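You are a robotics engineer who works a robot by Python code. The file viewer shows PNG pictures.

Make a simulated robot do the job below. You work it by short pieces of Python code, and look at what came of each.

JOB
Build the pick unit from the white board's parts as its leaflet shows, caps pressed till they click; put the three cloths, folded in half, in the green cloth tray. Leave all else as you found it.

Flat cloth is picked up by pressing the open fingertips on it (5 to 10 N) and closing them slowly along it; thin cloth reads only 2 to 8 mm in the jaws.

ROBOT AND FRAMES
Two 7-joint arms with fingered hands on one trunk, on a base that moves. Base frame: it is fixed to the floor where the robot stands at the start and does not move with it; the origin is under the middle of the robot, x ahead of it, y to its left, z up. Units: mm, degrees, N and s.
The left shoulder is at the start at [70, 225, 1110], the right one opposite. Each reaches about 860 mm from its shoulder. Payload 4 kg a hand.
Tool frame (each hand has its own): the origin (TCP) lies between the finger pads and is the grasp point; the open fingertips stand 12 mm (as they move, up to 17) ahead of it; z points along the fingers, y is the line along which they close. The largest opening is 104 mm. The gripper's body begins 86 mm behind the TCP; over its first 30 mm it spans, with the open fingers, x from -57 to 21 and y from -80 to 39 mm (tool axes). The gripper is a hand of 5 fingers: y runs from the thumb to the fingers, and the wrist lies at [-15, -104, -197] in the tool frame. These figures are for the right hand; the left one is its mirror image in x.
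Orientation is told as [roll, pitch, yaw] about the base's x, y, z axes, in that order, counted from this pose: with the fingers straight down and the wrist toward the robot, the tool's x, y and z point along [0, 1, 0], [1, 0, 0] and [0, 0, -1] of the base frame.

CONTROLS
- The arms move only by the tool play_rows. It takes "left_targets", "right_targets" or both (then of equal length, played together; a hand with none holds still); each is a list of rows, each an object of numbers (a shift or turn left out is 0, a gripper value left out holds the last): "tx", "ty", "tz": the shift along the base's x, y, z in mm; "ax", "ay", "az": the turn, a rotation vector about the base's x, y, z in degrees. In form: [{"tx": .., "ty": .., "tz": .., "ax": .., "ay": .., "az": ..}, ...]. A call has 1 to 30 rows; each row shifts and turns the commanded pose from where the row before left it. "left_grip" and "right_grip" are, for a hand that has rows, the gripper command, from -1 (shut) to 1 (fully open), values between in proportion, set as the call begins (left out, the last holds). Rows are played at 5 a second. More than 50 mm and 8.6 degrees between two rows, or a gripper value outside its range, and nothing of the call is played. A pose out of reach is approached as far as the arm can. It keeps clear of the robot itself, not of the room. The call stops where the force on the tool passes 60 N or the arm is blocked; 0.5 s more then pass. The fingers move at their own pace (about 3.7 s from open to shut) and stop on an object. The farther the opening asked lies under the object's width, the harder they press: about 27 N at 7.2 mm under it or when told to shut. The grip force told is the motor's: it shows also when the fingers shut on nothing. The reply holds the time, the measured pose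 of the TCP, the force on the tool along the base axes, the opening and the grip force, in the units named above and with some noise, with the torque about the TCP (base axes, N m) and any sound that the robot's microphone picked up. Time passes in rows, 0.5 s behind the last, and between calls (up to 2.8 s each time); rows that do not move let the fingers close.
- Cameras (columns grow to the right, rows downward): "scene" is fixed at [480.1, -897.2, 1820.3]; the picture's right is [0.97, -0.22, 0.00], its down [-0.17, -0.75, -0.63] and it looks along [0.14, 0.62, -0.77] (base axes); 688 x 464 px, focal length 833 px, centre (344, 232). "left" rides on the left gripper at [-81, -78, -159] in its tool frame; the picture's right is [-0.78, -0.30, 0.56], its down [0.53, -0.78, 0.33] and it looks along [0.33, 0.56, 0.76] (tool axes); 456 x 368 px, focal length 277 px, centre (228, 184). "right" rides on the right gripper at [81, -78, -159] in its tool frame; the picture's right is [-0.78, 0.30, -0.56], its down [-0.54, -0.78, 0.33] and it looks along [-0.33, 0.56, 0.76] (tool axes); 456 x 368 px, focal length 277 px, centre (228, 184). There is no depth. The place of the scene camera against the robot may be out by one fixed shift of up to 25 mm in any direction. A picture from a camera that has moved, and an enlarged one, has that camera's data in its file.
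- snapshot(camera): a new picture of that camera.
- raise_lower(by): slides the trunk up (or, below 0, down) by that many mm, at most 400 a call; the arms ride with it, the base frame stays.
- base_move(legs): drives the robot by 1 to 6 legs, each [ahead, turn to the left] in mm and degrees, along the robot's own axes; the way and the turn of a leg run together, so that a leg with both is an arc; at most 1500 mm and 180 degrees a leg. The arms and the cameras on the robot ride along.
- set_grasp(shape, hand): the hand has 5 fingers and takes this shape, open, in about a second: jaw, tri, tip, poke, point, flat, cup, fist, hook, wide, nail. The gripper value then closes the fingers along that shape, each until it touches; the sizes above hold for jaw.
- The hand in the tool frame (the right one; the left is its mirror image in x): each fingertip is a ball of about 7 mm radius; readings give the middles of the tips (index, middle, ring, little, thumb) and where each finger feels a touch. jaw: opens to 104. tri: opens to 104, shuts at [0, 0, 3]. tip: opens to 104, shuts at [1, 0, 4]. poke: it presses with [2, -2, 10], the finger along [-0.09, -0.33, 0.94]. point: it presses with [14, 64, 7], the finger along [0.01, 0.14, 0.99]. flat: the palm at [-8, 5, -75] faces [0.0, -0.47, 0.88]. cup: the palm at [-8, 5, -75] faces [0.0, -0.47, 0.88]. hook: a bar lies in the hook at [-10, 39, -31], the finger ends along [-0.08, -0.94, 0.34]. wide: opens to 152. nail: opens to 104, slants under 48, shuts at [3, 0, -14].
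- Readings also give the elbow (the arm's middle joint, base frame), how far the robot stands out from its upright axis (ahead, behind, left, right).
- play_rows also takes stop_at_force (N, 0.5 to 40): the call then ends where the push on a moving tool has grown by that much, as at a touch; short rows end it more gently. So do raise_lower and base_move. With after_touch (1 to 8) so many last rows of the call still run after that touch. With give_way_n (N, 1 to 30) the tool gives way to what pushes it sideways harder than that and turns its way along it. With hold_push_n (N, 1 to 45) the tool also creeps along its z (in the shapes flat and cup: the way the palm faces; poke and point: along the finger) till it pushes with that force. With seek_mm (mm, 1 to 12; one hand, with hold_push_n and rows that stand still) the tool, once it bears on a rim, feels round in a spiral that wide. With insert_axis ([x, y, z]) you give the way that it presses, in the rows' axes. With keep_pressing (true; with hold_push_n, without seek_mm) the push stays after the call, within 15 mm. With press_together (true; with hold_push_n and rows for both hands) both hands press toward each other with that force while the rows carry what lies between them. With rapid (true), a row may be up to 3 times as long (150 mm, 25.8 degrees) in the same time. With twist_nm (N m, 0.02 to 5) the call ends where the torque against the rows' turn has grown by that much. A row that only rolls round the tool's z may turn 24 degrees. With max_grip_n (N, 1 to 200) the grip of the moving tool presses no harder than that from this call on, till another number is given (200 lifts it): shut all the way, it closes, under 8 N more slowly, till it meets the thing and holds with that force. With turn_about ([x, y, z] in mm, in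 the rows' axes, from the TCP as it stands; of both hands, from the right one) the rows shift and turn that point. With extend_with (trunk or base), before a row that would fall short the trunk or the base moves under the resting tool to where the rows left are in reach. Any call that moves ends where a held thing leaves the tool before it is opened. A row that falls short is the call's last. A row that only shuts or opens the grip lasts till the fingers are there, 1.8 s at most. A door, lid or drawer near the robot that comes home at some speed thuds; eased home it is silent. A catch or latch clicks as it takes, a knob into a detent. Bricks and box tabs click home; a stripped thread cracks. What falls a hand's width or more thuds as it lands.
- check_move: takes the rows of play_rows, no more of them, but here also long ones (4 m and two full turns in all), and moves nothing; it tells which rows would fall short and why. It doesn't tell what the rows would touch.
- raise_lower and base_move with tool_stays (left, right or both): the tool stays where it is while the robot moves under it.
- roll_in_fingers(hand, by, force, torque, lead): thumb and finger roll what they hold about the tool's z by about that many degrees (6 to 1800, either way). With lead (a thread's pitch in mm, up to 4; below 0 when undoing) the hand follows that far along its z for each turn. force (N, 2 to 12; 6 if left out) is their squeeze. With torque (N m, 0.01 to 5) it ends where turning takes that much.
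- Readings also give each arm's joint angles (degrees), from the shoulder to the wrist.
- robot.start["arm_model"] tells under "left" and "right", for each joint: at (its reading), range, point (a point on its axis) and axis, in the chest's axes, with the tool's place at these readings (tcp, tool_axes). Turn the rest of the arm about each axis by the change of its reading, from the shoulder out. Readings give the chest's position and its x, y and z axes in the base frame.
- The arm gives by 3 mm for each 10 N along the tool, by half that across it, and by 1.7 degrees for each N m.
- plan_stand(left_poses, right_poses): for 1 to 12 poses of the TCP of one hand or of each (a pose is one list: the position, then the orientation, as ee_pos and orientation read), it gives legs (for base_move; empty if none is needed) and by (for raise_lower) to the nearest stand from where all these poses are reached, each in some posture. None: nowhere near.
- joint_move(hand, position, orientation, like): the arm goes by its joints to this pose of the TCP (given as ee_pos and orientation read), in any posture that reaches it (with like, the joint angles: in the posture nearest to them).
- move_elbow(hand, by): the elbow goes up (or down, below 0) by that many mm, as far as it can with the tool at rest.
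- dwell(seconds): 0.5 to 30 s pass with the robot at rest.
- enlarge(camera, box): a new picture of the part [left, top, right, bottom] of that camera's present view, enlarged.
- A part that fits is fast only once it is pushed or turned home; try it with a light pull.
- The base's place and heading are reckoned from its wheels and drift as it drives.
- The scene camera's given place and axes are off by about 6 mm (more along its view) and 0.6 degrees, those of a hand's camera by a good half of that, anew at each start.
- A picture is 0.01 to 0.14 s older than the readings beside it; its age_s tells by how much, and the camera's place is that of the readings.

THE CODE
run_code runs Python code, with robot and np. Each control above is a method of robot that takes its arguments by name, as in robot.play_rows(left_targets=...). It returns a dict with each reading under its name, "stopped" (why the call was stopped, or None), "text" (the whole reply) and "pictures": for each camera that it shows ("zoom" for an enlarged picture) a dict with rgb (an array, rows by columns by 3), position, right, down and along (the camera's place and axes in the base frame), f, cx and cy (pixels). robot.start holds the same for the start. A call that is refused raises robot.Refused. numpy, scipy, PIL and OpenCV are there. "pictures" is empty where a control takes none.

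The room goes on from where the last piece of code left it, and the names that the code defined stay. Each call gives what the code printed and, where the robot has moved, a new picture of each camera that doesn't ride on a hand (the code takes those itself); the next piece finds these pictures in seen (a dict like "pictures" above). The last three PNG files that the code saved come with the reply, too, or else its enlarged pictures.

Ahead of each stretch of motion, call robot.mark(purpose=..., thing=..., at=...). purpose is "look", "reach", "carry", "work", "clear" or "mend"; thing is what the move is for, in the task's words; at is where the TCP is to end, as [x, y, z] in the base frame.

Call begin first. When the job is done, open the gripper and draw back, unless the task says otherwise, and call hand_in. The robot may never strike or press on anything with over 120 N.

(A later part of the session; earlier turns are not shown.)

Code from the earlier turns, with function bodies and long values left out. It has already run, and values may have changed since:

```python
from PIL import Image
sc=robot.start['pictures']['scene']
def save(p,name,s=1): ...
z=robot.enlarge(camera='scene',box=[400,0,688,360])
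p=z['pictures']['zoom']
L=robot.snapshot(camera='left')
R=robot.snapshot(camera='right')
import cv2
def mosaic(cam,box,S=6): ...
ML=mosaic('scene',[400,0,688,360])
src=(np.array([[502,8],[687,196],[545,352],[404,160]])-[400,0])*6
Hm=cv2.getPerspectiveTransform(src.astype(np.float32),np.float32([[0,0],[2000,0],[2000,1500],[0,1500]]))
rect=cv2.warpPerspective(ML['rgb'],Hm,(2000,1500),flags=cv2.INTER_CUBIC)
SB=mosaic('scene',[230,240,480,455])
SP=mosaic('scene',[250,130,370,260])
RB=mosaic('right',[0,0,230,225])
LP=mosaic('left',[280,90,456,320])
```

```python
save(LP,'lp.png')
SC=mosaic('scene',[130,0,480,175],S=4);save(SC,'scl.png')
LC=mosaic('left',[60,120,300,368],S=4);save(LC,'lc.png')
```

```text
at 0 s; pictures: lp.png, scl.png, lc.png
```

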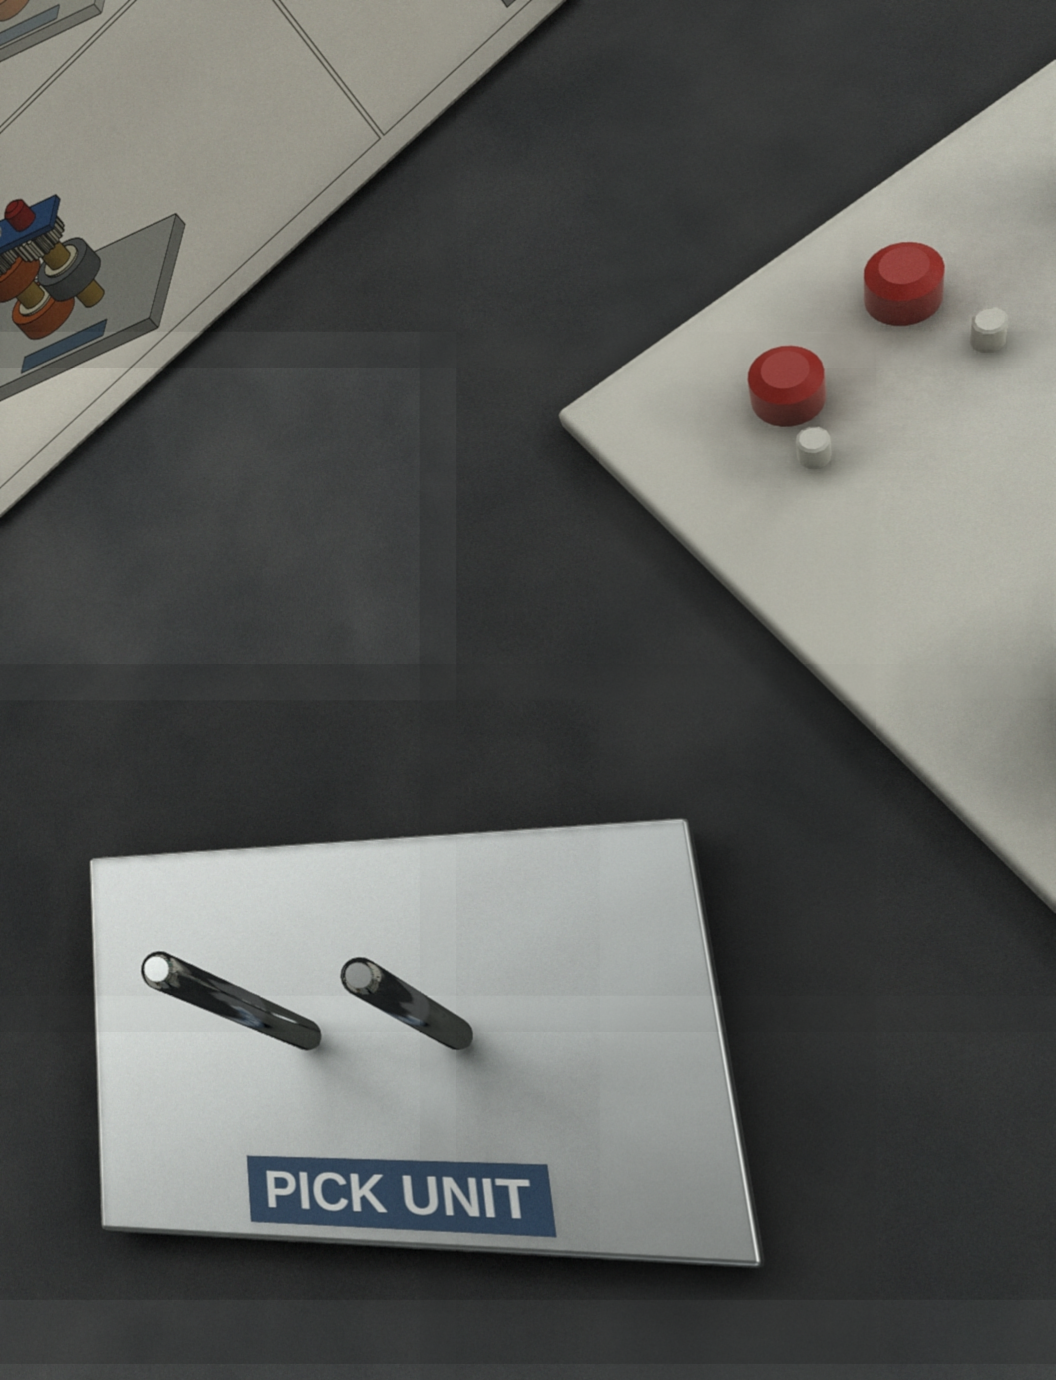

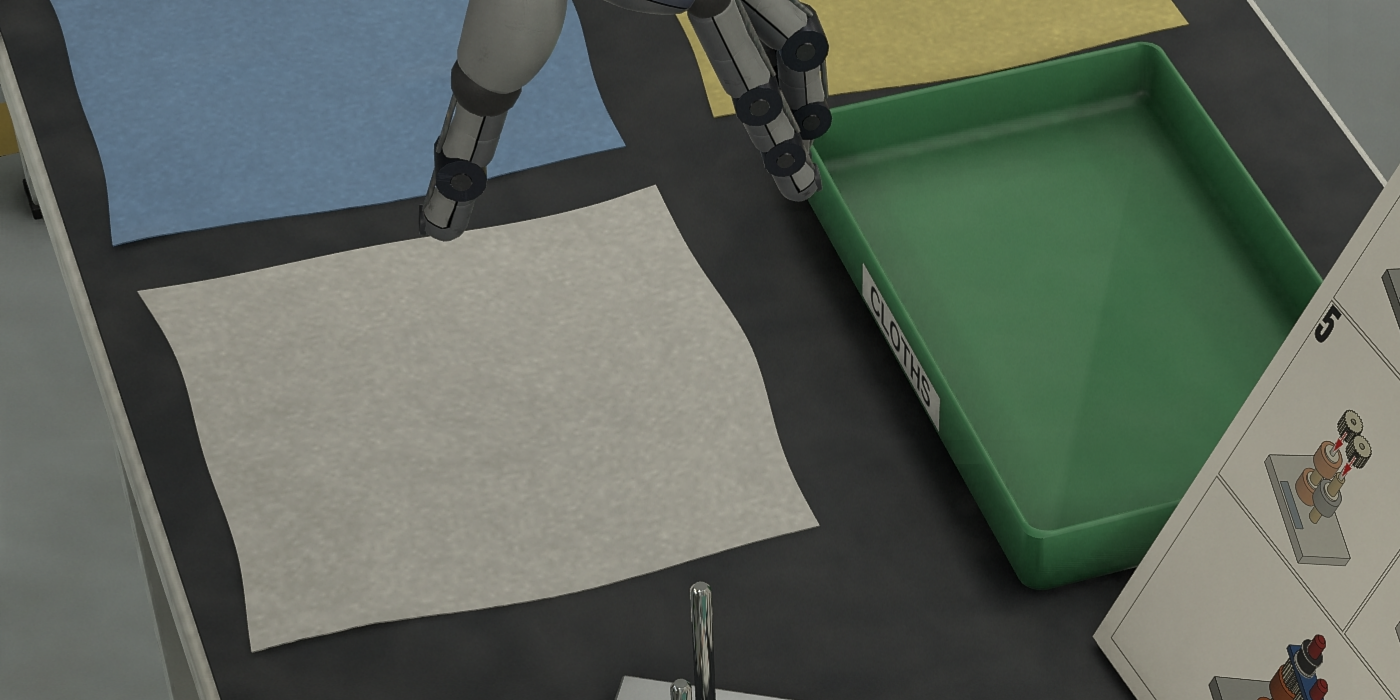

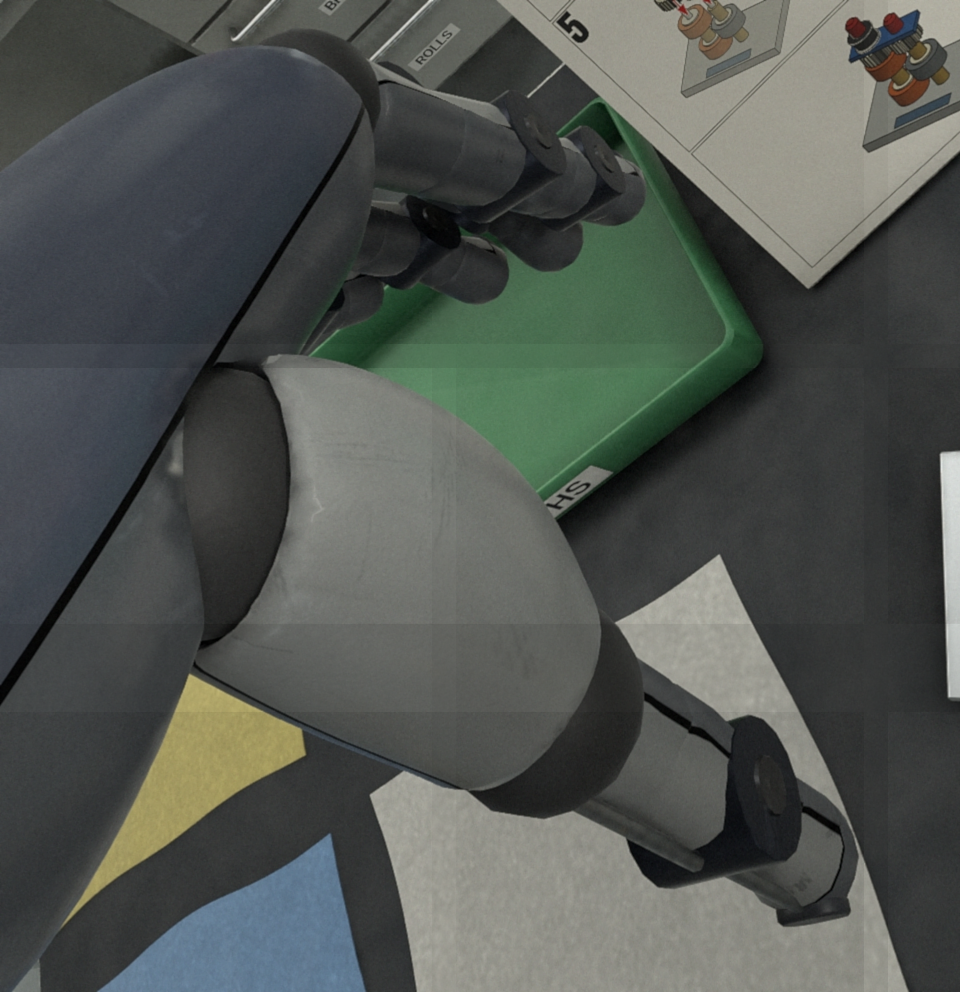

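```python
from scipy.spatial.transform import Rotation as Rot
from scipy.optimize import least_squares
np.set_printoptions(precision=2,suppress=True,linewidth=160)
R0=np.array([[0,1,0],[1,0,0],[0,0,-1.]]).T
def ori2R(o): return Rot.from_euler('xyz',o,degrees=True).as_matrix()@R0
def camR(q):
    M=np.array([q['right'],q['down'],q['along']]).T
    u,s,vt=np.linalg.svd(M);return u@vt
views={}  # name -> dict(cam,pos,R)
obs=[]    # (view,point,xn,yn,sigma)
def addview(name,cam,q): views[name]=dict(cam=cam,pos=np.array(q['position'],float),R=camR(q))
def addobs(view,q,d,sig=1.5):
    for k,(u,v) in d.items(): obs.append((view,k,(u+0.5-q['cx'])/q['f'],(v+0.5-q['cy'])/q['f'],sig/q['f']))
addview('S','scene',SB);addview('R0','right',RB);addview('L0','left',LP)
addobs('S',SB,dict(Bfl=(1026,82),Bfr=(1434,897),Bnr=(384,1240),grey=(560.5,308),pul=(332,381),o1=(354,634),o2=(669,761),g1=(764,495),g2=(618.5,994),s1=(1086,450),s2=(905,589),s3=(898,894),c1=(966,192),c2=(1036,296),p1=(894,202),p2=(960,343),p3=(1030,488),h1=(1111.5,667),h2=(1172.5,797),k1=(1021,609),k2=(1131,576),k3=(1266,860),k4=(1152,896)))
addobs('R0',RB,dict(Bfl=(497,48),Bfr=(1279,597),Bnr=(1025,1283),grey=(404,425),pul=(243.5,614),o1=(570.5,850),o2=(907,791),g1=(728,526),g2=(1033,991),s1=(911,369),s2=(912.5,549),s3=(1124,786),c1=(603,170),c2=(741,250),p1=(545,203),p2=(718,319),p3=(878,427),h1=(1050,540),h2=(1159,613),k1=(959,527),k2=(997,463),k3=(1234,624),k4=(1207,686),P3=(39,117)))
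addobs('L0',LP,dict(Bfl=(560,414),c1=(785,369),c2=(904,264),p1=(814,438),p2=(991,320),P1=(103,1227),P2=(91,860),P3=(686,820),P4=(759,1263),TL=(156,969),TS=(358,974)))
addobs('S',SP,dict(P1=(216,235),P2=(564,285),P3=(454,697),P4=(80,640),TL=(331,99),TS=(302,245)))
addobs('S',SC,dict(w1=(819,525),w2=(656,185),b1=(626,146),y1=(714,116),lf=(1094,636)))
addobs('L0',LC,dict(w1=(720,555),w2=(370,795),b1=(331,833),y1=(306,755),lf=(809,289)))
CAL={'scene':np.zeros(6),'left':np.zeros(6),'right':np.zeros(6)}
VC={}
def pose(v,cal=None,vc=None):
    c=(cal or CAL)[v['cam']]
    R=v['R']@Rot.from_rotvec(np.radians(c[3:])).as_matrix();p=v['pos']+v['R']@c[:3]
    if vc is not None:
        p=p+vc[:3];R=Rot.from_rotvec(np.radians(vc[3:])).as_matrix()@R
    return p,R
def tri(rays):
    A=np.zeros((3,3));b=np.zeros(3)
    for p,d in rays:
        d=d/np.linalg.norm(d);M=np.eye(3)-np.outer(d,d);A+=M;b+=M@p
    return np.linalg.solve(A,b)
PT={}
extra=[]  # functions(P)->residual list
def bundle(verbose=True):
    names=sorted({o[1] for o in obs if len({x[0] for x in obs if x[1]==o[1]})>1})
    ob=[o for o in obs if o[1] in names]
    hv=[k for k in views if views[k]['cam']!='scene']
    X=[]
    for n in names:
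        rays=[]
        for o in ob:
            if o[1]==n:
                p,R=pose(views[o[0]]);rays.append((p,R@[o[2],o[3],1]))
        X.append(tri(rays))
    x0=np.r_[CAL['scene'],CAL['left'],CAL['right'],np.zeros(6*len(hv)),np.ravel(X)]
    idx={n:i for i,n in enumerate(names)}
    byv={k:[o for o in ob if o[0]==k] for k in views}
    arr={k:(np.array([idx[o[1]] for o in l],int),np.array([o[2:5] for o in l]).reshape(-1,3)) for k,l in byv.items()}
    def un(x):
        return {'scene':x[:6],'left':x[6:12],'right':x[12:18]},{k:x[18+6*i:24+6*i] for i,k in enumerate(hv)},x[18+6*len(hv):].reshape(-1,3)
    def f(x):
        cal,vc,P=un(x);r=[]
        for k in views:
            i,a=arr[k]
            if len(i)==0: continue
            p,R=pose(views[k],cal,vc.get(k));Y=(P[i]-p)@R
            r.append(((Y[:,:2]/Y[:,2:]-a[:,:2])/a[:,2:]).ravel())
        r.append(cal['scene']/[14,14,15,.5,.5,.5])
        for h in('left','right'): r.append(cal[h]/[2.5,2.5,3,.3,.3,.3])
        for k in hv: r.append(vc[k]/[.4,.4,.4,.07,.07,.07])
        Pd={n:P[i] for n,i in idx.items()}
        for e in extra: r.append(np.ravel(e(Pd)))
        return np.concatenate(r)
    s=least_squares(f,x0,loss='soft_l1',f_scale=2,x_scale='jac')
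    cal,vc,P=un(s.x);CAL.update(cal);VC.update(vc);PT.update({n:P[i] for n,i in idx.items()})
    cov=np.linalg.inv(s.jac.T@s.jac);sd=np.sqrt(np.diag(cov))
    global SD
    SD={n:sd[18+6*len(hv):].reshape(-1,3)[i] for n,i in idx.items()}
    if verbose:
        print('cost',s.cost,'n',len(s.fun),'max',np.abs(s.fun).max())
        for k in cal: print(k,cal[k])
    return s
extra.append(lambda P:[(P[a][2]-P[b][2])/0.3 for a,b in[('P1','P2'),('P2','P3'),('P3','P4'),('o1','o2'),('o1','grey'),('g1','g2'),('s1','s2'),('s2','s3'),('c1','c2'),('p1','p2'),('p1','p3'),('h1','h2'),('k1','k3'),('k2','k4')]]+[(P[a][2]-P[b][2])/0.8 for a,b in[('Bfl','Bfr'),('Bfr','Bnr'),('w1','w2'),('w1','b1'),('w1','y1')]])
s=bundle()
for k in PT: print(k,PT[k],SD[k])
```

```text
cost 12.373579341195194 n 197 max 1.1981203995080631
scene [-0.95 16.77 -6.48  0.55  0.44  0.48]
left [ 0.89  0.2   1.71 -0.12  0.1  -0.06]
right [ 0.36 -0.81 -2.25 -0.02 -0.17 -0.21]
Bfl [ 746.41 -161.33  810.85] [4.08 2.62 5.28]
Bfr [ 771.36 -408.97  810.72] [4.32 3.01 5.26]
Bnr [ 524.49 -434.78  810.28] [2.58 2.99 5.24]
P1 [607.9   50.12 818.12] [3.17 3.95 5.15]
P2 [697.25   9.1  818.15] [3.79 3.65 5.15]
P3 [ 635.63 -126.08  818.22] [3.18 2.63 5.15]
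P4 [546.09 -85.16 818.24] [2.68 2.81 5.15]
TL [629.43 -21.99 933.74] [3.07 3.17 4.2 ]
TS [614.64 -54.88 917.78] [2.96 2.92 4.31]
b1 [679.04 416.13 806.58] [4.39 8.56 5.83]
c1 [ 717.65 -204.86  828.58] [3.8  2.42 5.1 ]
c2 [ 725.77 -239.13  828.57] [3.86 2.39 5.1 ]
g1 [ 647.41 -279.7   828.31] [3.24 2.3  5.08]
g2 [ 584.55 -398.97  828.29] [2.84 2.74 5.08]
grey [ 611.68 -220.22  834.83] [2.98 2.27 5.04]
h1 [ 714.21 -342.43  825.33] [3.77 2.57 5.11]
h2 [ 717.87 -378.3   825.31] [3.82 2.75 5.11]
k1 [ 698.33 -321.66  824.36] [3.63 2.48 5.13]
k2 [ 725.87 -319.4   824.79] [3.87 2.51 5.12]
k3 [ 733.83 -398.34  824.5 ] [3.97 2.89 5.13]
k4 [ 706.36 -400.83  824.78] [3.73 2.87 5.12]
lf [807.06  35.09 809.5 ] [4.8  4.08 5.46]
o1 [ 545.51 -299.06  834.81] [2.57 2.23 5.04]
o2 [ 608.01 -348.25  834.78] [2.98 2.45 5.03]
p1 [ 700.6  -200.42  823.91] [3.66 2.41 5.13]
p2 [ 705.06 -245.15  823.84] [3.69 2.36 5.14]
p3 [ 709.78 -290.04  823.93] [3.74 2.39 5.13]
pul [ 554.48 -224.28  828.81] [2.65 2.25 5.19]
s1 [ 723.28 -289.05  834.73] [3.84 2.41 5.02]
s2 [ 671.7  -316.45  834.72] [3.41 2.4  5.01]
s3 [ 649.49 -392.67  834.71] [3.27 2.75 5.01]
w1 [709.97 131.96 806.58] [4.13 5.13 5.77]
w2 [687.38 382.81 806.57] [4.38 8.14 5.82]
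y1 [725.89 429.26 806.62] [4.79 8.75 5.82]
at 0 s; pictures: none, as the robot has not moved
```

```python
robot.mark(purpose='reach',thing='orange roller',at=[545,-299,828])
r=robot.set_grasp(shape='tri',hand='right')
print(r['text'])
R1=robot.snapshot(camera='right')['pictures']['right'];save(R1,'r.png',2)
SH=mosaic('scene',[60,260,290,420],S=4);save(SH,'sh.png')
```

```text
time_s: 0.9
left_ee_pos: [610.4, -24.7, 1119.8]
left_orientation: [0.0, 0.0, 0.1]
left_ft_force: [0.1, 0.0, 0.0]
left_moment: [0.01, 0.01, -0.01]
left_opening: 103.7
left_gripper_force: 0.1
left_shape: jaw
left_fingertips: [[-6.0, 58.2, 2.5], [10.4, 58.2, 4.3], [28.7, 59.3, 0.5], [43.1, 56.8, -18.6], [-0.3, -58.3, 1.8]]
left_joint angles: [103.4, 7.6, -71.1, 73.6, 63.0, -97.2, 60.4]
left_elbow: [389.0, 250.0, 1193.0]
right_ee_pos: [439.5, -424.1, 1016.5]
right_orientation: [0.0, 0.0, 0.0]
right_ft_force: [0.1, 0.0, -0.1]
right_moment: [-0.04, 0.01, 0.03]
right_opening: 102.2
right_gripper_force: 0.0
right_shape: tri
right_fingertips: [[7.7, 58.5, 2.3], [-8.7, 59.6, 3.8], [-25.3, -6.8, -49.8], [-34.9, -8.6, -55.7], [0.1, -59.4, 1.7]]
right_joint angles: [17.5, 121.0, -18.3, 119.8, 101.8, -42.6, 25.0]
right_elbow: [39.0, -511.0, 1273.0]
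trunk travel left (down, up): [-605.0, 335.0]
robot x, y, heading: [0.8, 0.0, -0.1]
stands out: [690.0, 270.0, 320.0, 590.0]
chest position: [0.1, -0.2, 1109.9]
chest axes: [[1.0, 0.0, -0.0001], [0.0, 1.0, 0.0002], [0.0001, -0.0002, 1.0]]
at 1 s; pictures: scene, r.png, sh.png
```

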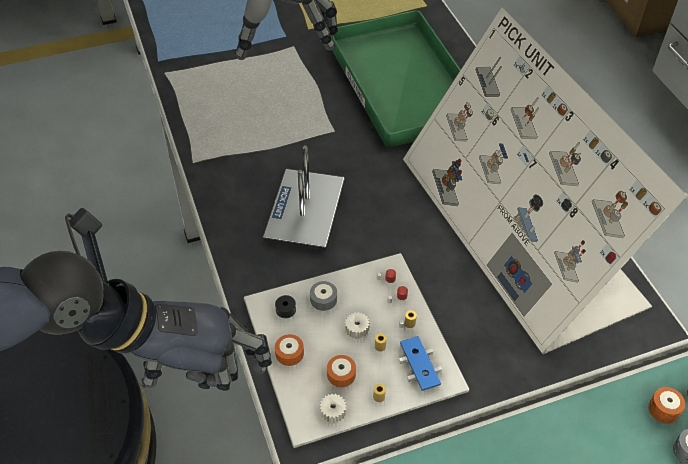

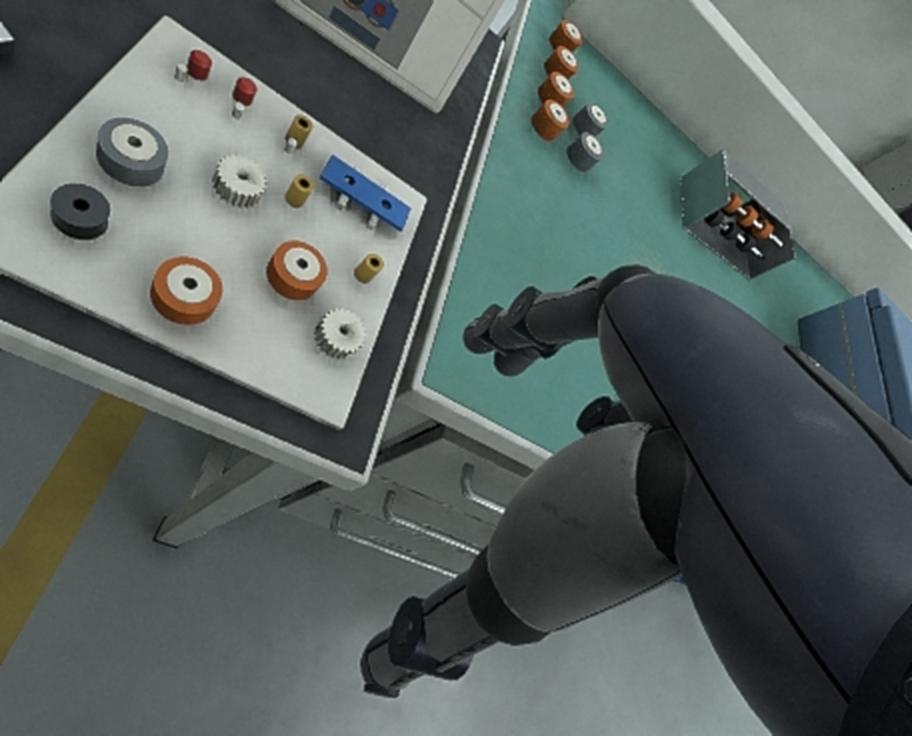

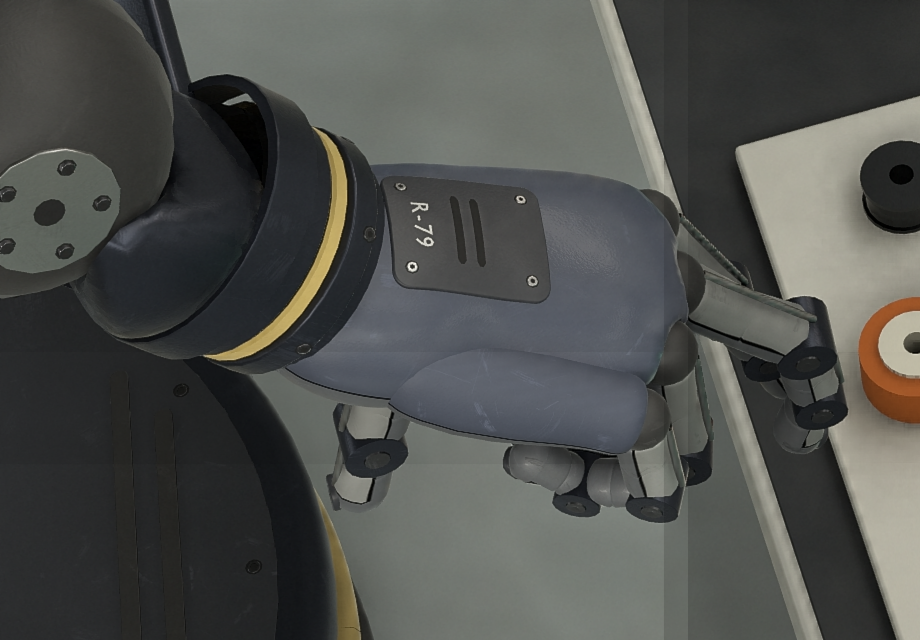

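```python
ST=dict(r)
def upd(r,show=None):
    global ST
    ST=dict(r)
    if r.get('stopped'): print('STOPPED:',r['stopped'])
    for h in (show or []):
        print(h,'pos',r[h+'_ee_pos'],'ori',r[h+'_orientation'],'F',r[h+'_ft_force'],'M',r[h+'_moment'],'open',r[h+'_opening'],'gf',r[h+'_gripper_force'])
    known=('time_s','left_ee','left_ori','left_ft','left_mom','left_open','left_grip','left_shape','left_fingertips','left_joint','left_elbow','right_ee','right_ori','right_ft','right_mom','right_open','right_grip','right_shape','right_fingertips','right_joint','right_elbow','trunk travel','robot x','stands out','chest ')
    for l in r['text'].split('\n'):
        if l.strip() and not l.startswith(known): print('  >',l)
    return r
def cur(h): return np.array(ST[h+'_ee_pos'],float),Rot.from_euler('xyz',ST[h+'_orientation'],degrees=True)
def E(o): return o if isinstance(o,Rot) else Rot.from_euler('xyz',o,degrees=True)
def curve(P,rad=40):
    P=[np.array(p,float) for p in P];pts=[P[0]]
    for i in range(1,len(P)-1):
        a,b,c=P[i-1:i+2];la=np.linalg.norm(a-b);lc=np.linalg.norm(c-b)
        ra=min(rad,la*(0.5 if i>1 else 0.7));rc=min(rad,lc*(0.5 if i<len(P)-2 else 0.7))
        s=b+(a-b)/max(la,1e-6)*ra;e=b+(c-b)/max(lc,1e-6)*rc
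        for t in np.linspace(0,1,12): pts.append((1-t)**2*s+2*t*(1-t)*b+t*t*e)
    pts.append(P[-1]);pts=np.array(pts)
    L=np.r_[0,np.cumsum(np.linalg.norm(np.diff(pts,axis=0),axis=1))]
    return pts,L
def ease(n,a=0.3):
    t=(np.arange(200*n)+.5)/(200*n);v=np.minimum(1,np.minimum(t,1-t)/a);s=np.r_[0,np.cumsum(v)];return s[::200]/s[-1]
def rows_from(ps,Rs):
    rows=[]
    for i in range(1,len(ps)):
        d=ps[i]-ps[i-1];w=(Rs[i]*Rs[i-1].inv()).as_rotvec(degrees=True)
        rows.append(dict(zip(('tx','ty','tz','ax','ay','az'),map(float,np.r_[d,w]))))
    return rows
def nrows(h,way,ori=None,v=40,w=7,rad=40,span=(0,1)):
    p0,q0=cur(h);pts,L=curve([p0]+list(way),rad)
    ang=0 if ori is None else (E(ori)*q0.inv()).magnitude()*180/np.pi
    return int(max(2,np.ceil(L[-1]/v/0.7),np.ceil(ang/w/0.7/(span[1]-span[0]))))
def path(h,way,ori=None,v=40,w=7,rad=40,n=None,span=(0,1)):
    p0,q0=cur(h);pts,L=curve([p0]+list(way),rad)
    n=n or nrows(h,way,ori,v,w,rad,span)
    s=ease(n)
    ps=np.array([np.interp(s*L[-1],L,pts[:,k]) for k in range(3)]).T
    rv=np.zeros(3) if ori is None else (E(ori)*q0.inv()).as_rotvec()
    u=np.clip((s-span[0])/(span[1]-span[0]),0,1)
    return rows_from(ps,[Rot.from_rotvec(rv*x)*q0 for x in u])
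def G(mm): return float(np.clip(mm/104*2-1,-1,1))
def play(h,rows,grip=None,**kw):
    a={h+'_targets':rows}
    if grip is not None: a[h+'_grip']=grip
    return upd(robot.play_rows(**a,**kw),[h])
lr=path('left',[[560,260,1060]],[0,0,-60],n=14)
rr=path('right',[[535,-310,930],[545.5,-299,880]],[0,0,15],n=14)
print(robot.check_move(left_targets=lr,right_targets=rr)['text'])
for pos,o in [([629,-22,960],[0,0,15]),([615,-55,860],[0,0,-5]),([615,-55,950],[0,0,-24]),([723,-289,830],[0,0,45]),([723,-289,830],[0,0,-45]),([716,-360,826],[0,0,6])]:
    p0,q0=cur('right');print(pos,o,robot.check_move(right_targets=rows_from([p0,np.array(pos,float)],[q0,E(o)]))['text'])
```

```text
every row is in reach
left fingertips at the last pose, as now bent (base frame): [[584.0, 207.0, 1057.0], [599.0, 215.0, 1056.0], [614.0, 223.0, 1060.0], [626.0, 233.0, 1079.0], [530.0, 312.0, 1058.0]]
right fingertips at the last pose, as now bent (base frame): [[599.0, -276.0, 877.0], [605.0, -292.0, 876.0], [545.0, -325.0, 930.0], [546.0, -336.0, 936.0], [488.0, -314.0, 878.0]]
[629, -22, 960] [0, 0, 15] right hand would fall short: row 1 (row 1: the arm would meet the other arm; short by 19.0 mm and 1.0 degrees; the last pose is in reach with the trunk moved by 100.0 mm; with extend_with the robot looks for a place from which the rows are in reach)
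right fingertips at the last pose, as now bent (base frame): [[683.0, 1.0, 957.0], [688.0, -15.0, 956.0], [629.0, -48.0, 1010.0], [630.0, -59.0, 1016.0], [572.0, -37.0, 958.0]]
[615, -55, 860] [0, 0, -5] every row is in reach
right fingertips at the last pose, as now bent (base frame): [[673.0, -52.0, 857.0], [673.0, -69.0, 856.0], [606.0, -79.0, 910.0], [603.0, -90.0, 916.0], [556.0, -50.0, 858.0]]
[615, -55, 950] [0, 0, -24] right hand would fall short: row 1 (row 1: the arm would meet the other arm; short by 29.0 mm and 2.0 degrees; the last pose is in reach with the trunk moved by 100.0 mm; with extend_with the robot looks for a place from which the rows are in reach)
right fingertips at the last pose, as now bent (base frame): [[671.0, -71.0, 947.0], [665.0, -87.0, 946.0], [598.0, -75.0, 1000.0], [592.0, -84.0, 1006.0], [561.0, -31.0, 948.0]]
[723, -289, 830] [0, 0, 45] every row is in reach
right fingertips at the last pose, as now bent (base frame): [[758.0, -242.0, 827.0], [771.0, -254.0, 826.0], [736.0, -312.0, 880.0], [742.0, -321.0, 886.0], [681.0, -331.0, 828.0]]
[723, -289, 830] [0, 0, -45] every row is in reach
right fingertips at the last pose, as now bent (base frame): [[770.0, -324.0, 827.0], [758.0, -337.0, 826.0], [700.0, -302.0, 880.0], [691.0, -308.0, 886.0], [681.0, -247.0, 828.0]]
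[716, -360, 826] [0, 0, 6] every row is in reach
right fingertips at the last pose, as now bent (base frame): [[773.0, -346.0, 823.0], [776.0, -363.0, 822.0], [712.0, -385.0, 876.0], [711.0, -397.0, 882.0], [657.0, -366.0, 824.0]]
at 1 s; pictures: scene
```

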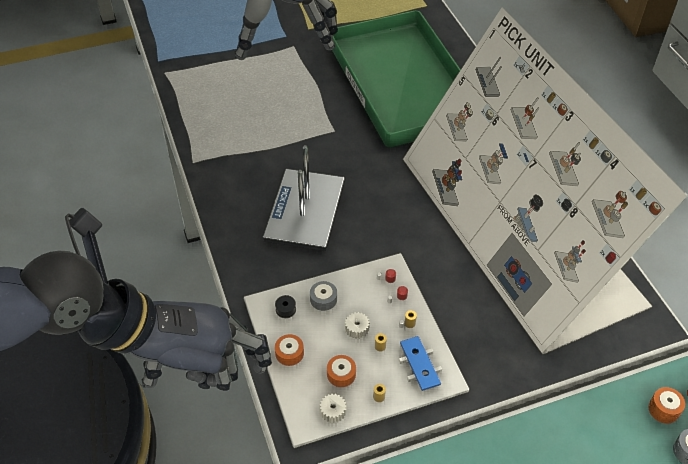

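```python
robot.mark(purpose='reach',thing='orange roller',at=[545.5,-299,828])
upd(robot.play_rows(left_targets=lr,right_targets=rr,right_grip=G(64)),['left','right'])
print(ST['right_fingertips'],ST['left_elbow'],ST['right_elbow'],ST['chest position'])
R1=mosaic('right',[0,0,456,368],S=3);save(R1,'r.png')
L1=mosaic('left',[0,0,456,368],S=3);save(L1,'l.png')
```

```text
left pos [560.2, 260.6, 1060.1] ori [-0.3, -0.1, -60.1] F [0.6, -1.5, -0.1] M [0.06, 0.15, -0.07] open 103.7 gf 0.2
right pos [545.9, -299.2, 880.2] ori [-0.2, 0.1, 14.8] F [-1.5, 0.0, 1.2] M [-0.06, -0.04, 0.11] open 64.2 gf 0.1
  > left joints allow a turn about the tool's z of: [70.0, -200.0]
  > right joints allow a turn about the tool's z of: [100.0, 0.0]
[[8.3, 38.8, 3.9], [-8.8, 38.8, 4.2], [-24.8, -7.5, -56.1], [-37.1, -8.0, -61.6], [-0.3, -40.2, 3.3]] [284.0, 477.0, 1095.0] [235.0, -467.0, 1263.0] [0.3, -0.1, 1110.3]
at 4 s; pictures: scene, r.png, l.png
```

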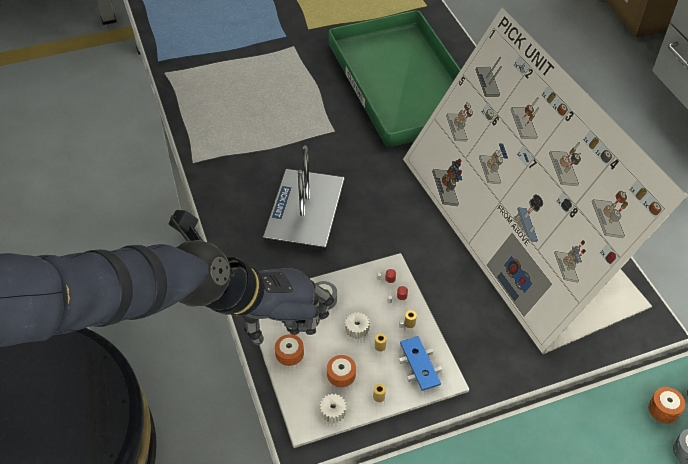

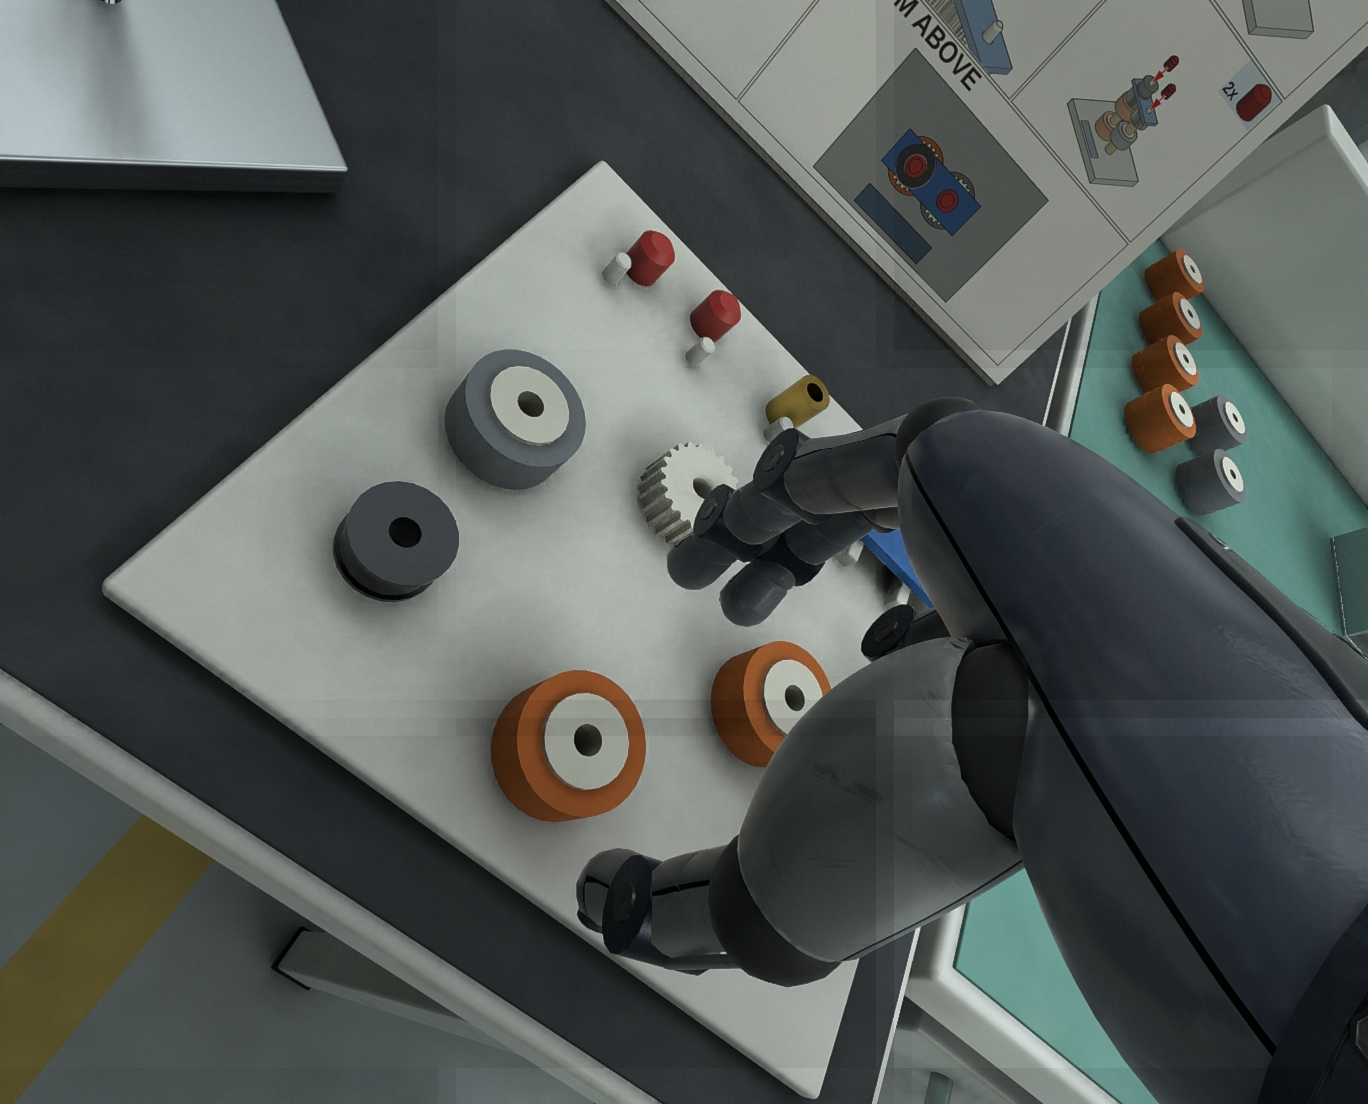

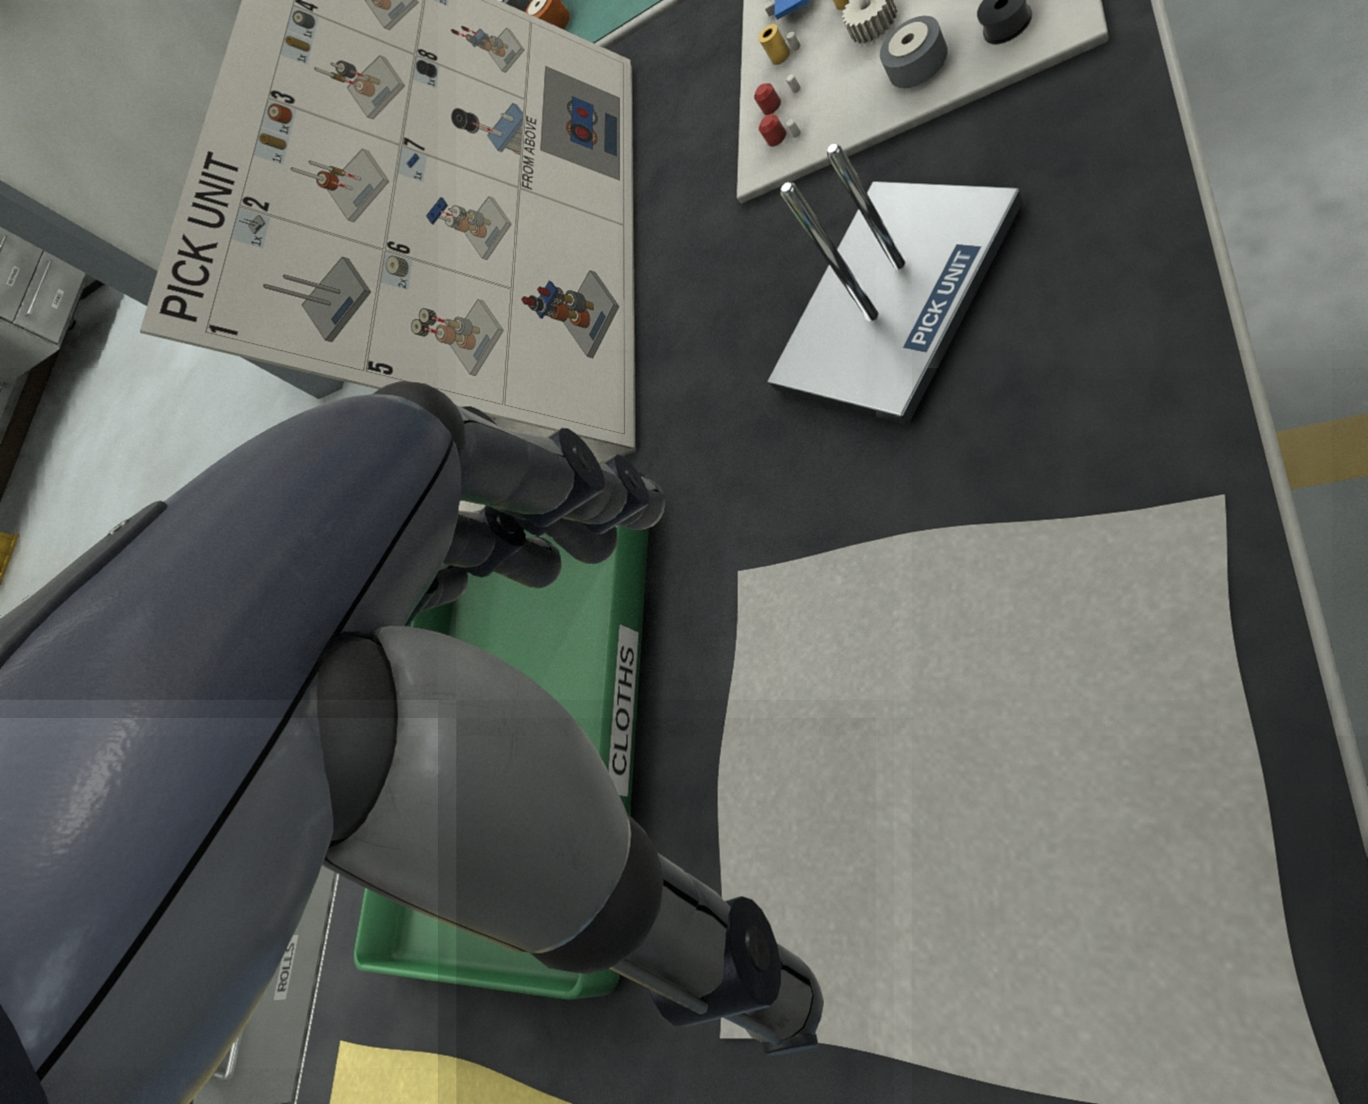

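```python
addview('R1','right',R1);addview('L1','left',L1)
addobs('R1',R1,dict(Bfl=(602,162),Bnl=(104,586),Bnr=(816,1094),grey=(531,404),pul=(404.5,532),o1=(588,739.5),o2=(795,697.5),s1=(815,392),c1=(661,248),c2=(729,306),p1=(624,260),p2=(708,345),P3=(346,169),lf2=(997,384)),sig=1.2)
addobs('L1',L1,dict(Bfl=(738,197),Bnl=(1107,34),grey=(908,38),P1=(904,414),P2=(769,380),P3=(874,182),P4=(1018,189),TL=(788,187),TS=(833,148),w1=(738,571),w2=(720,1038),w0=(1225,495),y1=(340,1041),lf=(635,447),lf2=(631,60),c1=(769,121),c2=(764,90)),sig=1.2)
addobs('S',SB,dict(Bnl=(84,343)));addobs('S',SC,dict(w0=(251,652)))
s=bundle()
for k in PT: print(k,PT[k],SD[k])
def camq(q,cam,vn=None):
    return pose(dict(cam=cam,pos=np.array(q['position'],float),R=camR(q)),None,VC.get(vn))
def proj(q,cam,X,vn=None):
    p,R=camq(q,cam,vn);Y=(np.atleast_2d(X)-p)@R
    return np.c_[Y[:,0]/Y[:,2]*q['f']+q['cx']-.5,Y[:,1]/Y[:,2]*q['f']+q['cy']-.5]
def ray(q,cam,uv,vn=None):
    p,R=camq(q,cam,vn);return p,R@[(uv[0]+.5-q['cx'])/q['f'],(uv[1]+.5-q['cy'])/q['f'],1]
def onz(q,cam,uv,z,vn=None):
    p,d=ray(q,cam,uv,vn);return p+d*(z-p[2])/d[2]
def tips(h):
    return np.array(ST[h+'_ee_pos'])+np.array(ST[h+'_fingertips'])@ori2R(ST[h+'_orientation']).T
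print(proj(R1,'right',tips('right')));print(proj(L1,'left',tips('left')))
print(ST['right_joint angles'],VC)
```

```text
cost 600.1831112958542 n 275 max 242.47005524266424
scene [ 0.45 14.19 -6.01  0.43  0.49  0.36]
left [-0.15  0.02  2.94  0.1   0.22 -0.36]
right [ 0.31 -2.46 -1.08  0.04  0.07 -0.21]
Bfl [ 748.7  -162.72  811.96] [1.28 1.28 2.39]
Bfr [ 774.01 -409.83  811.92] [1.77 1.79 2.41]
Bnr [ 527.52 -435.66  811.17] [1.73 1.84 2.38]
P1 [610.02  48.38 818.35] [1.06 1.09 2.33]
P2 [699.45   7.6  818.44] [1.06 1.09 2.32]
P3 [ 638.14 -127.26  818.55] [1.17 1.24 2.31]
P4 [548.58 -86.53 818.52] [1.19 1.24 2.32]
TL [631.54 -22.73 933.39] [1.01 1.08 2.23]
TS [616.83 -55.7  917.6 ] [1.06 1.11 2.25]
b1 [680.73 412.11 806.85] [1.44 2.06 2.73]
c1 [ 719.93 -206.21  829.47] [1.31 1.34 2.35]
c2 [ 728.14 -240.42  829.5 ] [1.37 1.4  2.35]
g1 [ 650.   -280.69  829.03] [1.45 1.47 2.38]
g2 [ 587.32 -399.8   829.01] [1.65 1.72 2.38]
grey [ 614.24 -221.3   835.46] [1.33 1.38 2.31]
h1 [ 716.75 -343.39  826.45] [1.58 1.61 2.41]
h2 [ 720.47 -379.2   826.44] [1.65 1.69 2.41]
k1 [ 700.84 -322.67  825.48] [1.54 1.57 2.43]
k2 [ 728.36 -320.39  825.91] [1.55 1.57 2.41]
k3 [ 736.46 -399.19  825.65] [1.71 1.74 2.43]
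k4 [ 709.01 -401.7   825.92] [1.69 1.74 2.42]
lf [809.2   33.79 809.57] [1.21 1.13 2.55]
o1 [ 548.16 -299.97  835.4 ] [1.47 1.53 2.3 ]
o2 [ 610.74 -349.1   835.4 ] [1.55 1.61 2.31]
p1 [ 702.95 -201.7   824.98] [1.3  1.33 2.34]
p2 [ 707.45 -246.39  824.96] [1.38 1.41 2.34]
p3 [ 712.25 -291.09  825.  ] [1.48 1.51 2.35]
pul [ 557.16 -225.2   828.97] [1.38 1.42 2.37]
s1 [ 725.85 -289.91  835.6 ] [1.49 1.49 2.36]
s2 [ 674.28 -317.38  835.6 ] [1.5  1.53 2.36]
s3 [ 652.19 -393.5   835.6 ] [1.63 1.7  2.37]
w1 [712.16 130.74 806.75] [1.11 1.11 2.61]
w2 [689.07 380.24 806.21] [1.31 1.26 2.67]
y1 [720.5  386.94 837.05] [1.53 1.41 2.88]
Bnl [ 501.27 -188.01  811.4 ] [1.36 1.46 2.38]
lf2 [ 893.76 -377.95  810.82] [2.7  2.18 2.82]
w0 [460.95 110.44 805.91] [1.27 1.26 2.44]
[[683.97 569.18]
 [733.1  603.59]
 [927.52 758.2 ]
 [995.03 786.53]
 [604.83 888.14]]
[[649.69 504.04]
 [607.36 539.55]
 [548.32 567.01]
 [461.62 579.68]
 [791.79 980.99]]
[-42.2, 131.7, 17.6, 110.7, 75.1, -20.7, 51.4] {'R0': array([-0.03, -0.08,  0.06, -0.02,  0.02,  0.02]), 'L0': array([-0.03,  0.02, -0.05,  0.01,  0.03, -0.07]), 'R1': array([ 0.03,  0.13, -0.02,  0.02, -0.01, -0.02]), 'L1': array([ 0.03, -0.05,  0.02, -0.05,  0.01,  0.08])}
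at 4 s; pictures: none, as the robot has not moved
```

```python
obs[:]=[o for o in obs if not(o[0]=='L1' and o[1]=='y1')]
addobs('L1',L1,dict(y2=(340,1041)));addobs('S',SC,dict(y2=(1188,23)))
s=bundle()
for k in PT: print(k,PT[k],SD[k])
def circ(c,r,n=60):
    t=np.linspace(0,2*np.pi,n);return np.array(c)+np.c_[r*np.cos(t),r*np.sin(t),0*t]
def draw(im,uv,col=(0,255,0)):
    cv2.polylines(im,[np.round(uv*16).astype(np.int32)],False,col,1,cv2.LINE_AA,4)
def ball(im,q,cam,c,r=7,col=(255,0,255)):
    p,R=camq(q,cam);uv=proj(q,cam,c)[0];d=((c-p)@R)[2]
    cv2.circle(im,tuple(np.round(uv*16).astype(int)),int(r*q['f']/d*16),col,1,cv2.LINE_AA,4)
im=R1['rgb'].copy()
for t in tips('right'): ball(im,R1,'right',t)
for k,rs in dict(o1=[(4.5,0),(13.5,0),(21,-1.5),(21,-20.5)],grey=[(4.5,0),(13.5,0),(21,-1.5),(21,-20.5)],pul=[(4.5,0),(15,0),(15,-16)],s1=[(4.5,0),(8,0),(8,-22)],c1=[(5,0),(8,-3),(8,-16)],g1=[(18.5,0),(18.5,-16)]).items():
    for rr_,dz in rs: draw(im,proj(R1,'right',circ(PT[k]+[0,0,dz],rr_),'R1'))
Image.fromarray(im[200:1000,300:900]).resize((1200,1600),Image.LANCZOS).save('ov.png')
im=SB['rgb'].copy()
for k,rs in dict(o1=[(4.5,0),(13.5,0),(21,-1.5),(21,-20.5)],grey=[(4.5,0),(13.5,0),(21,-1.5),(21,-20.5)],pul=[(4.5,0),(15,0),(15,-16)],s2=[(4.5,0),(8,0),(8,-22)],c1=[(5,0),(8,-3),(8,-16)],g1=[(4.5,0),(18.5,0),(18.5,-16)],h1=[(5.5,0)],p2=[(3.5,-1),(3.5,-12)]).items():
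    for rr_,dz in rs: draw(im,proj(SB,'scene',circ(PT[k]+[0,0,dz],rr_)))
Image.fromarray(im[150:800,250:1200]).resize((1900,1300),Image.LANCZOS).save('ov2.png')
```

```text
cost 26.858610710645134 n 277 max 2.263755642538312
scene [-0.06 14.46 -5.93  0.45  0.5   0.31]
left [ 0.02 -0.15  2.43  0.02  0.17 -0.32]
right [-0.02 -2.4  -1.17  0.06  0.05 -0.23]
Bfl [ 748.55 -162.17  811.74] [1.26 1.24 2.36]
Bfr [ 773.99 -409.35  811.68] [1.75 1.75 2.39]
Bnr [ 527.43 -435.36  810.89] [1.72 1.82 2.36]
P1 [609.63  48.98 818.16] [1.04 1.07 2.31]
P2 [699.19   8.23 818.24] [1.05 1.05 2.3 ]
P3 [ 637.9  -126.78  818.34] [1.16 1.21 2.3 ]
P4 [548.24 -86.13 818.29] [1.18 1.21 2.3 ]
TL [631.21 -22.35 933.34] [1.   1.04 2.21]
TS [616.52 -55.34 917.5 ] [1.05 1.08 2.23]
b1 [680.39 414.67 805.74] [1.41 2.   2.65]
c1 [ 719.77 -205.71  829.25] [1.3  1.3  2.33]
c2 [ 728.   -239.92  829.27] [1.36 1.36 2.33]
g1 [ 649.87 -280.25  828.78] [1.43 1.44 2.36]
g2 [ 587.22 -399.45  828.75] [1.63 1.69 2.36]
grey [ 614.07 -220.85  835.19] [1.32 1.35 2.29]
h1 [ 716.67 -342.93  826.23] [1.56 1.57 2.39]
h2 [ 720.41 -378.75  826.22] [1.63 1.65 2.39]
k1 [ 700.74 -322.22  825.25] [1.52 1.54 2.41]
k2 [ 728.27 -319.92  825.69] [1.53 1.53 2.39]
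k3 [ 736.41 -398.74  825.42] [1.69 1.71 2.41]
k4 [ 708.95 -401.27  825.69] [1.67 1.7  2.39]
lf [808.92  34.42 809.65] [1.19 1.1  2.52]
o1 [ 548.   -299.61  835.14] [1.46 1.5  2.28]
o2 [ 610.63 -348.71  835.14] [1.54 1.58 2.29]
p1 [ 702.79 -201.2   824.77] [1.28 1.29 2.32]
p2 [ 707.31 -245.91  824.74] [1.36 1.37 2.32]
p3 [ 712.14 -290.61  824.78] [1.47 1.47 2.33]
pul [ 556.96 -224.8   828.7 ] [1.37 1.4  2.35]
s1 [ 725.74 -289.43  835.38] [1.47 1.46 2.34]
s2 [ 674.16 -316.94  835.37] [1.49 1.5  2.34]
s3 [ 652.1  -393.11  835.37] [1.62 1.67 2.35]
w1 [712.17 131.84 805.72] [1.08 1.01 2.53]
w2 [688.89 381.23 805.95] [1.28 1.24 2.6 ]
y1 [727.19 427.95 805.77] [1.46 2.05 2.65]
Bnl [ 501.06 -187.57  810.94] [1.35 1.44 2.36]
lf2 [ 893.4  -377.26  810.68] [2.65 2.12 2.79]
w0 [460.71 110.91 805.6 ] [1.26 1.25 2.43]
y2 [978.42 449.57 805.77] [1.97 1.81 3.07]
at 4 s; pictures: ov.png, ov2.png
```

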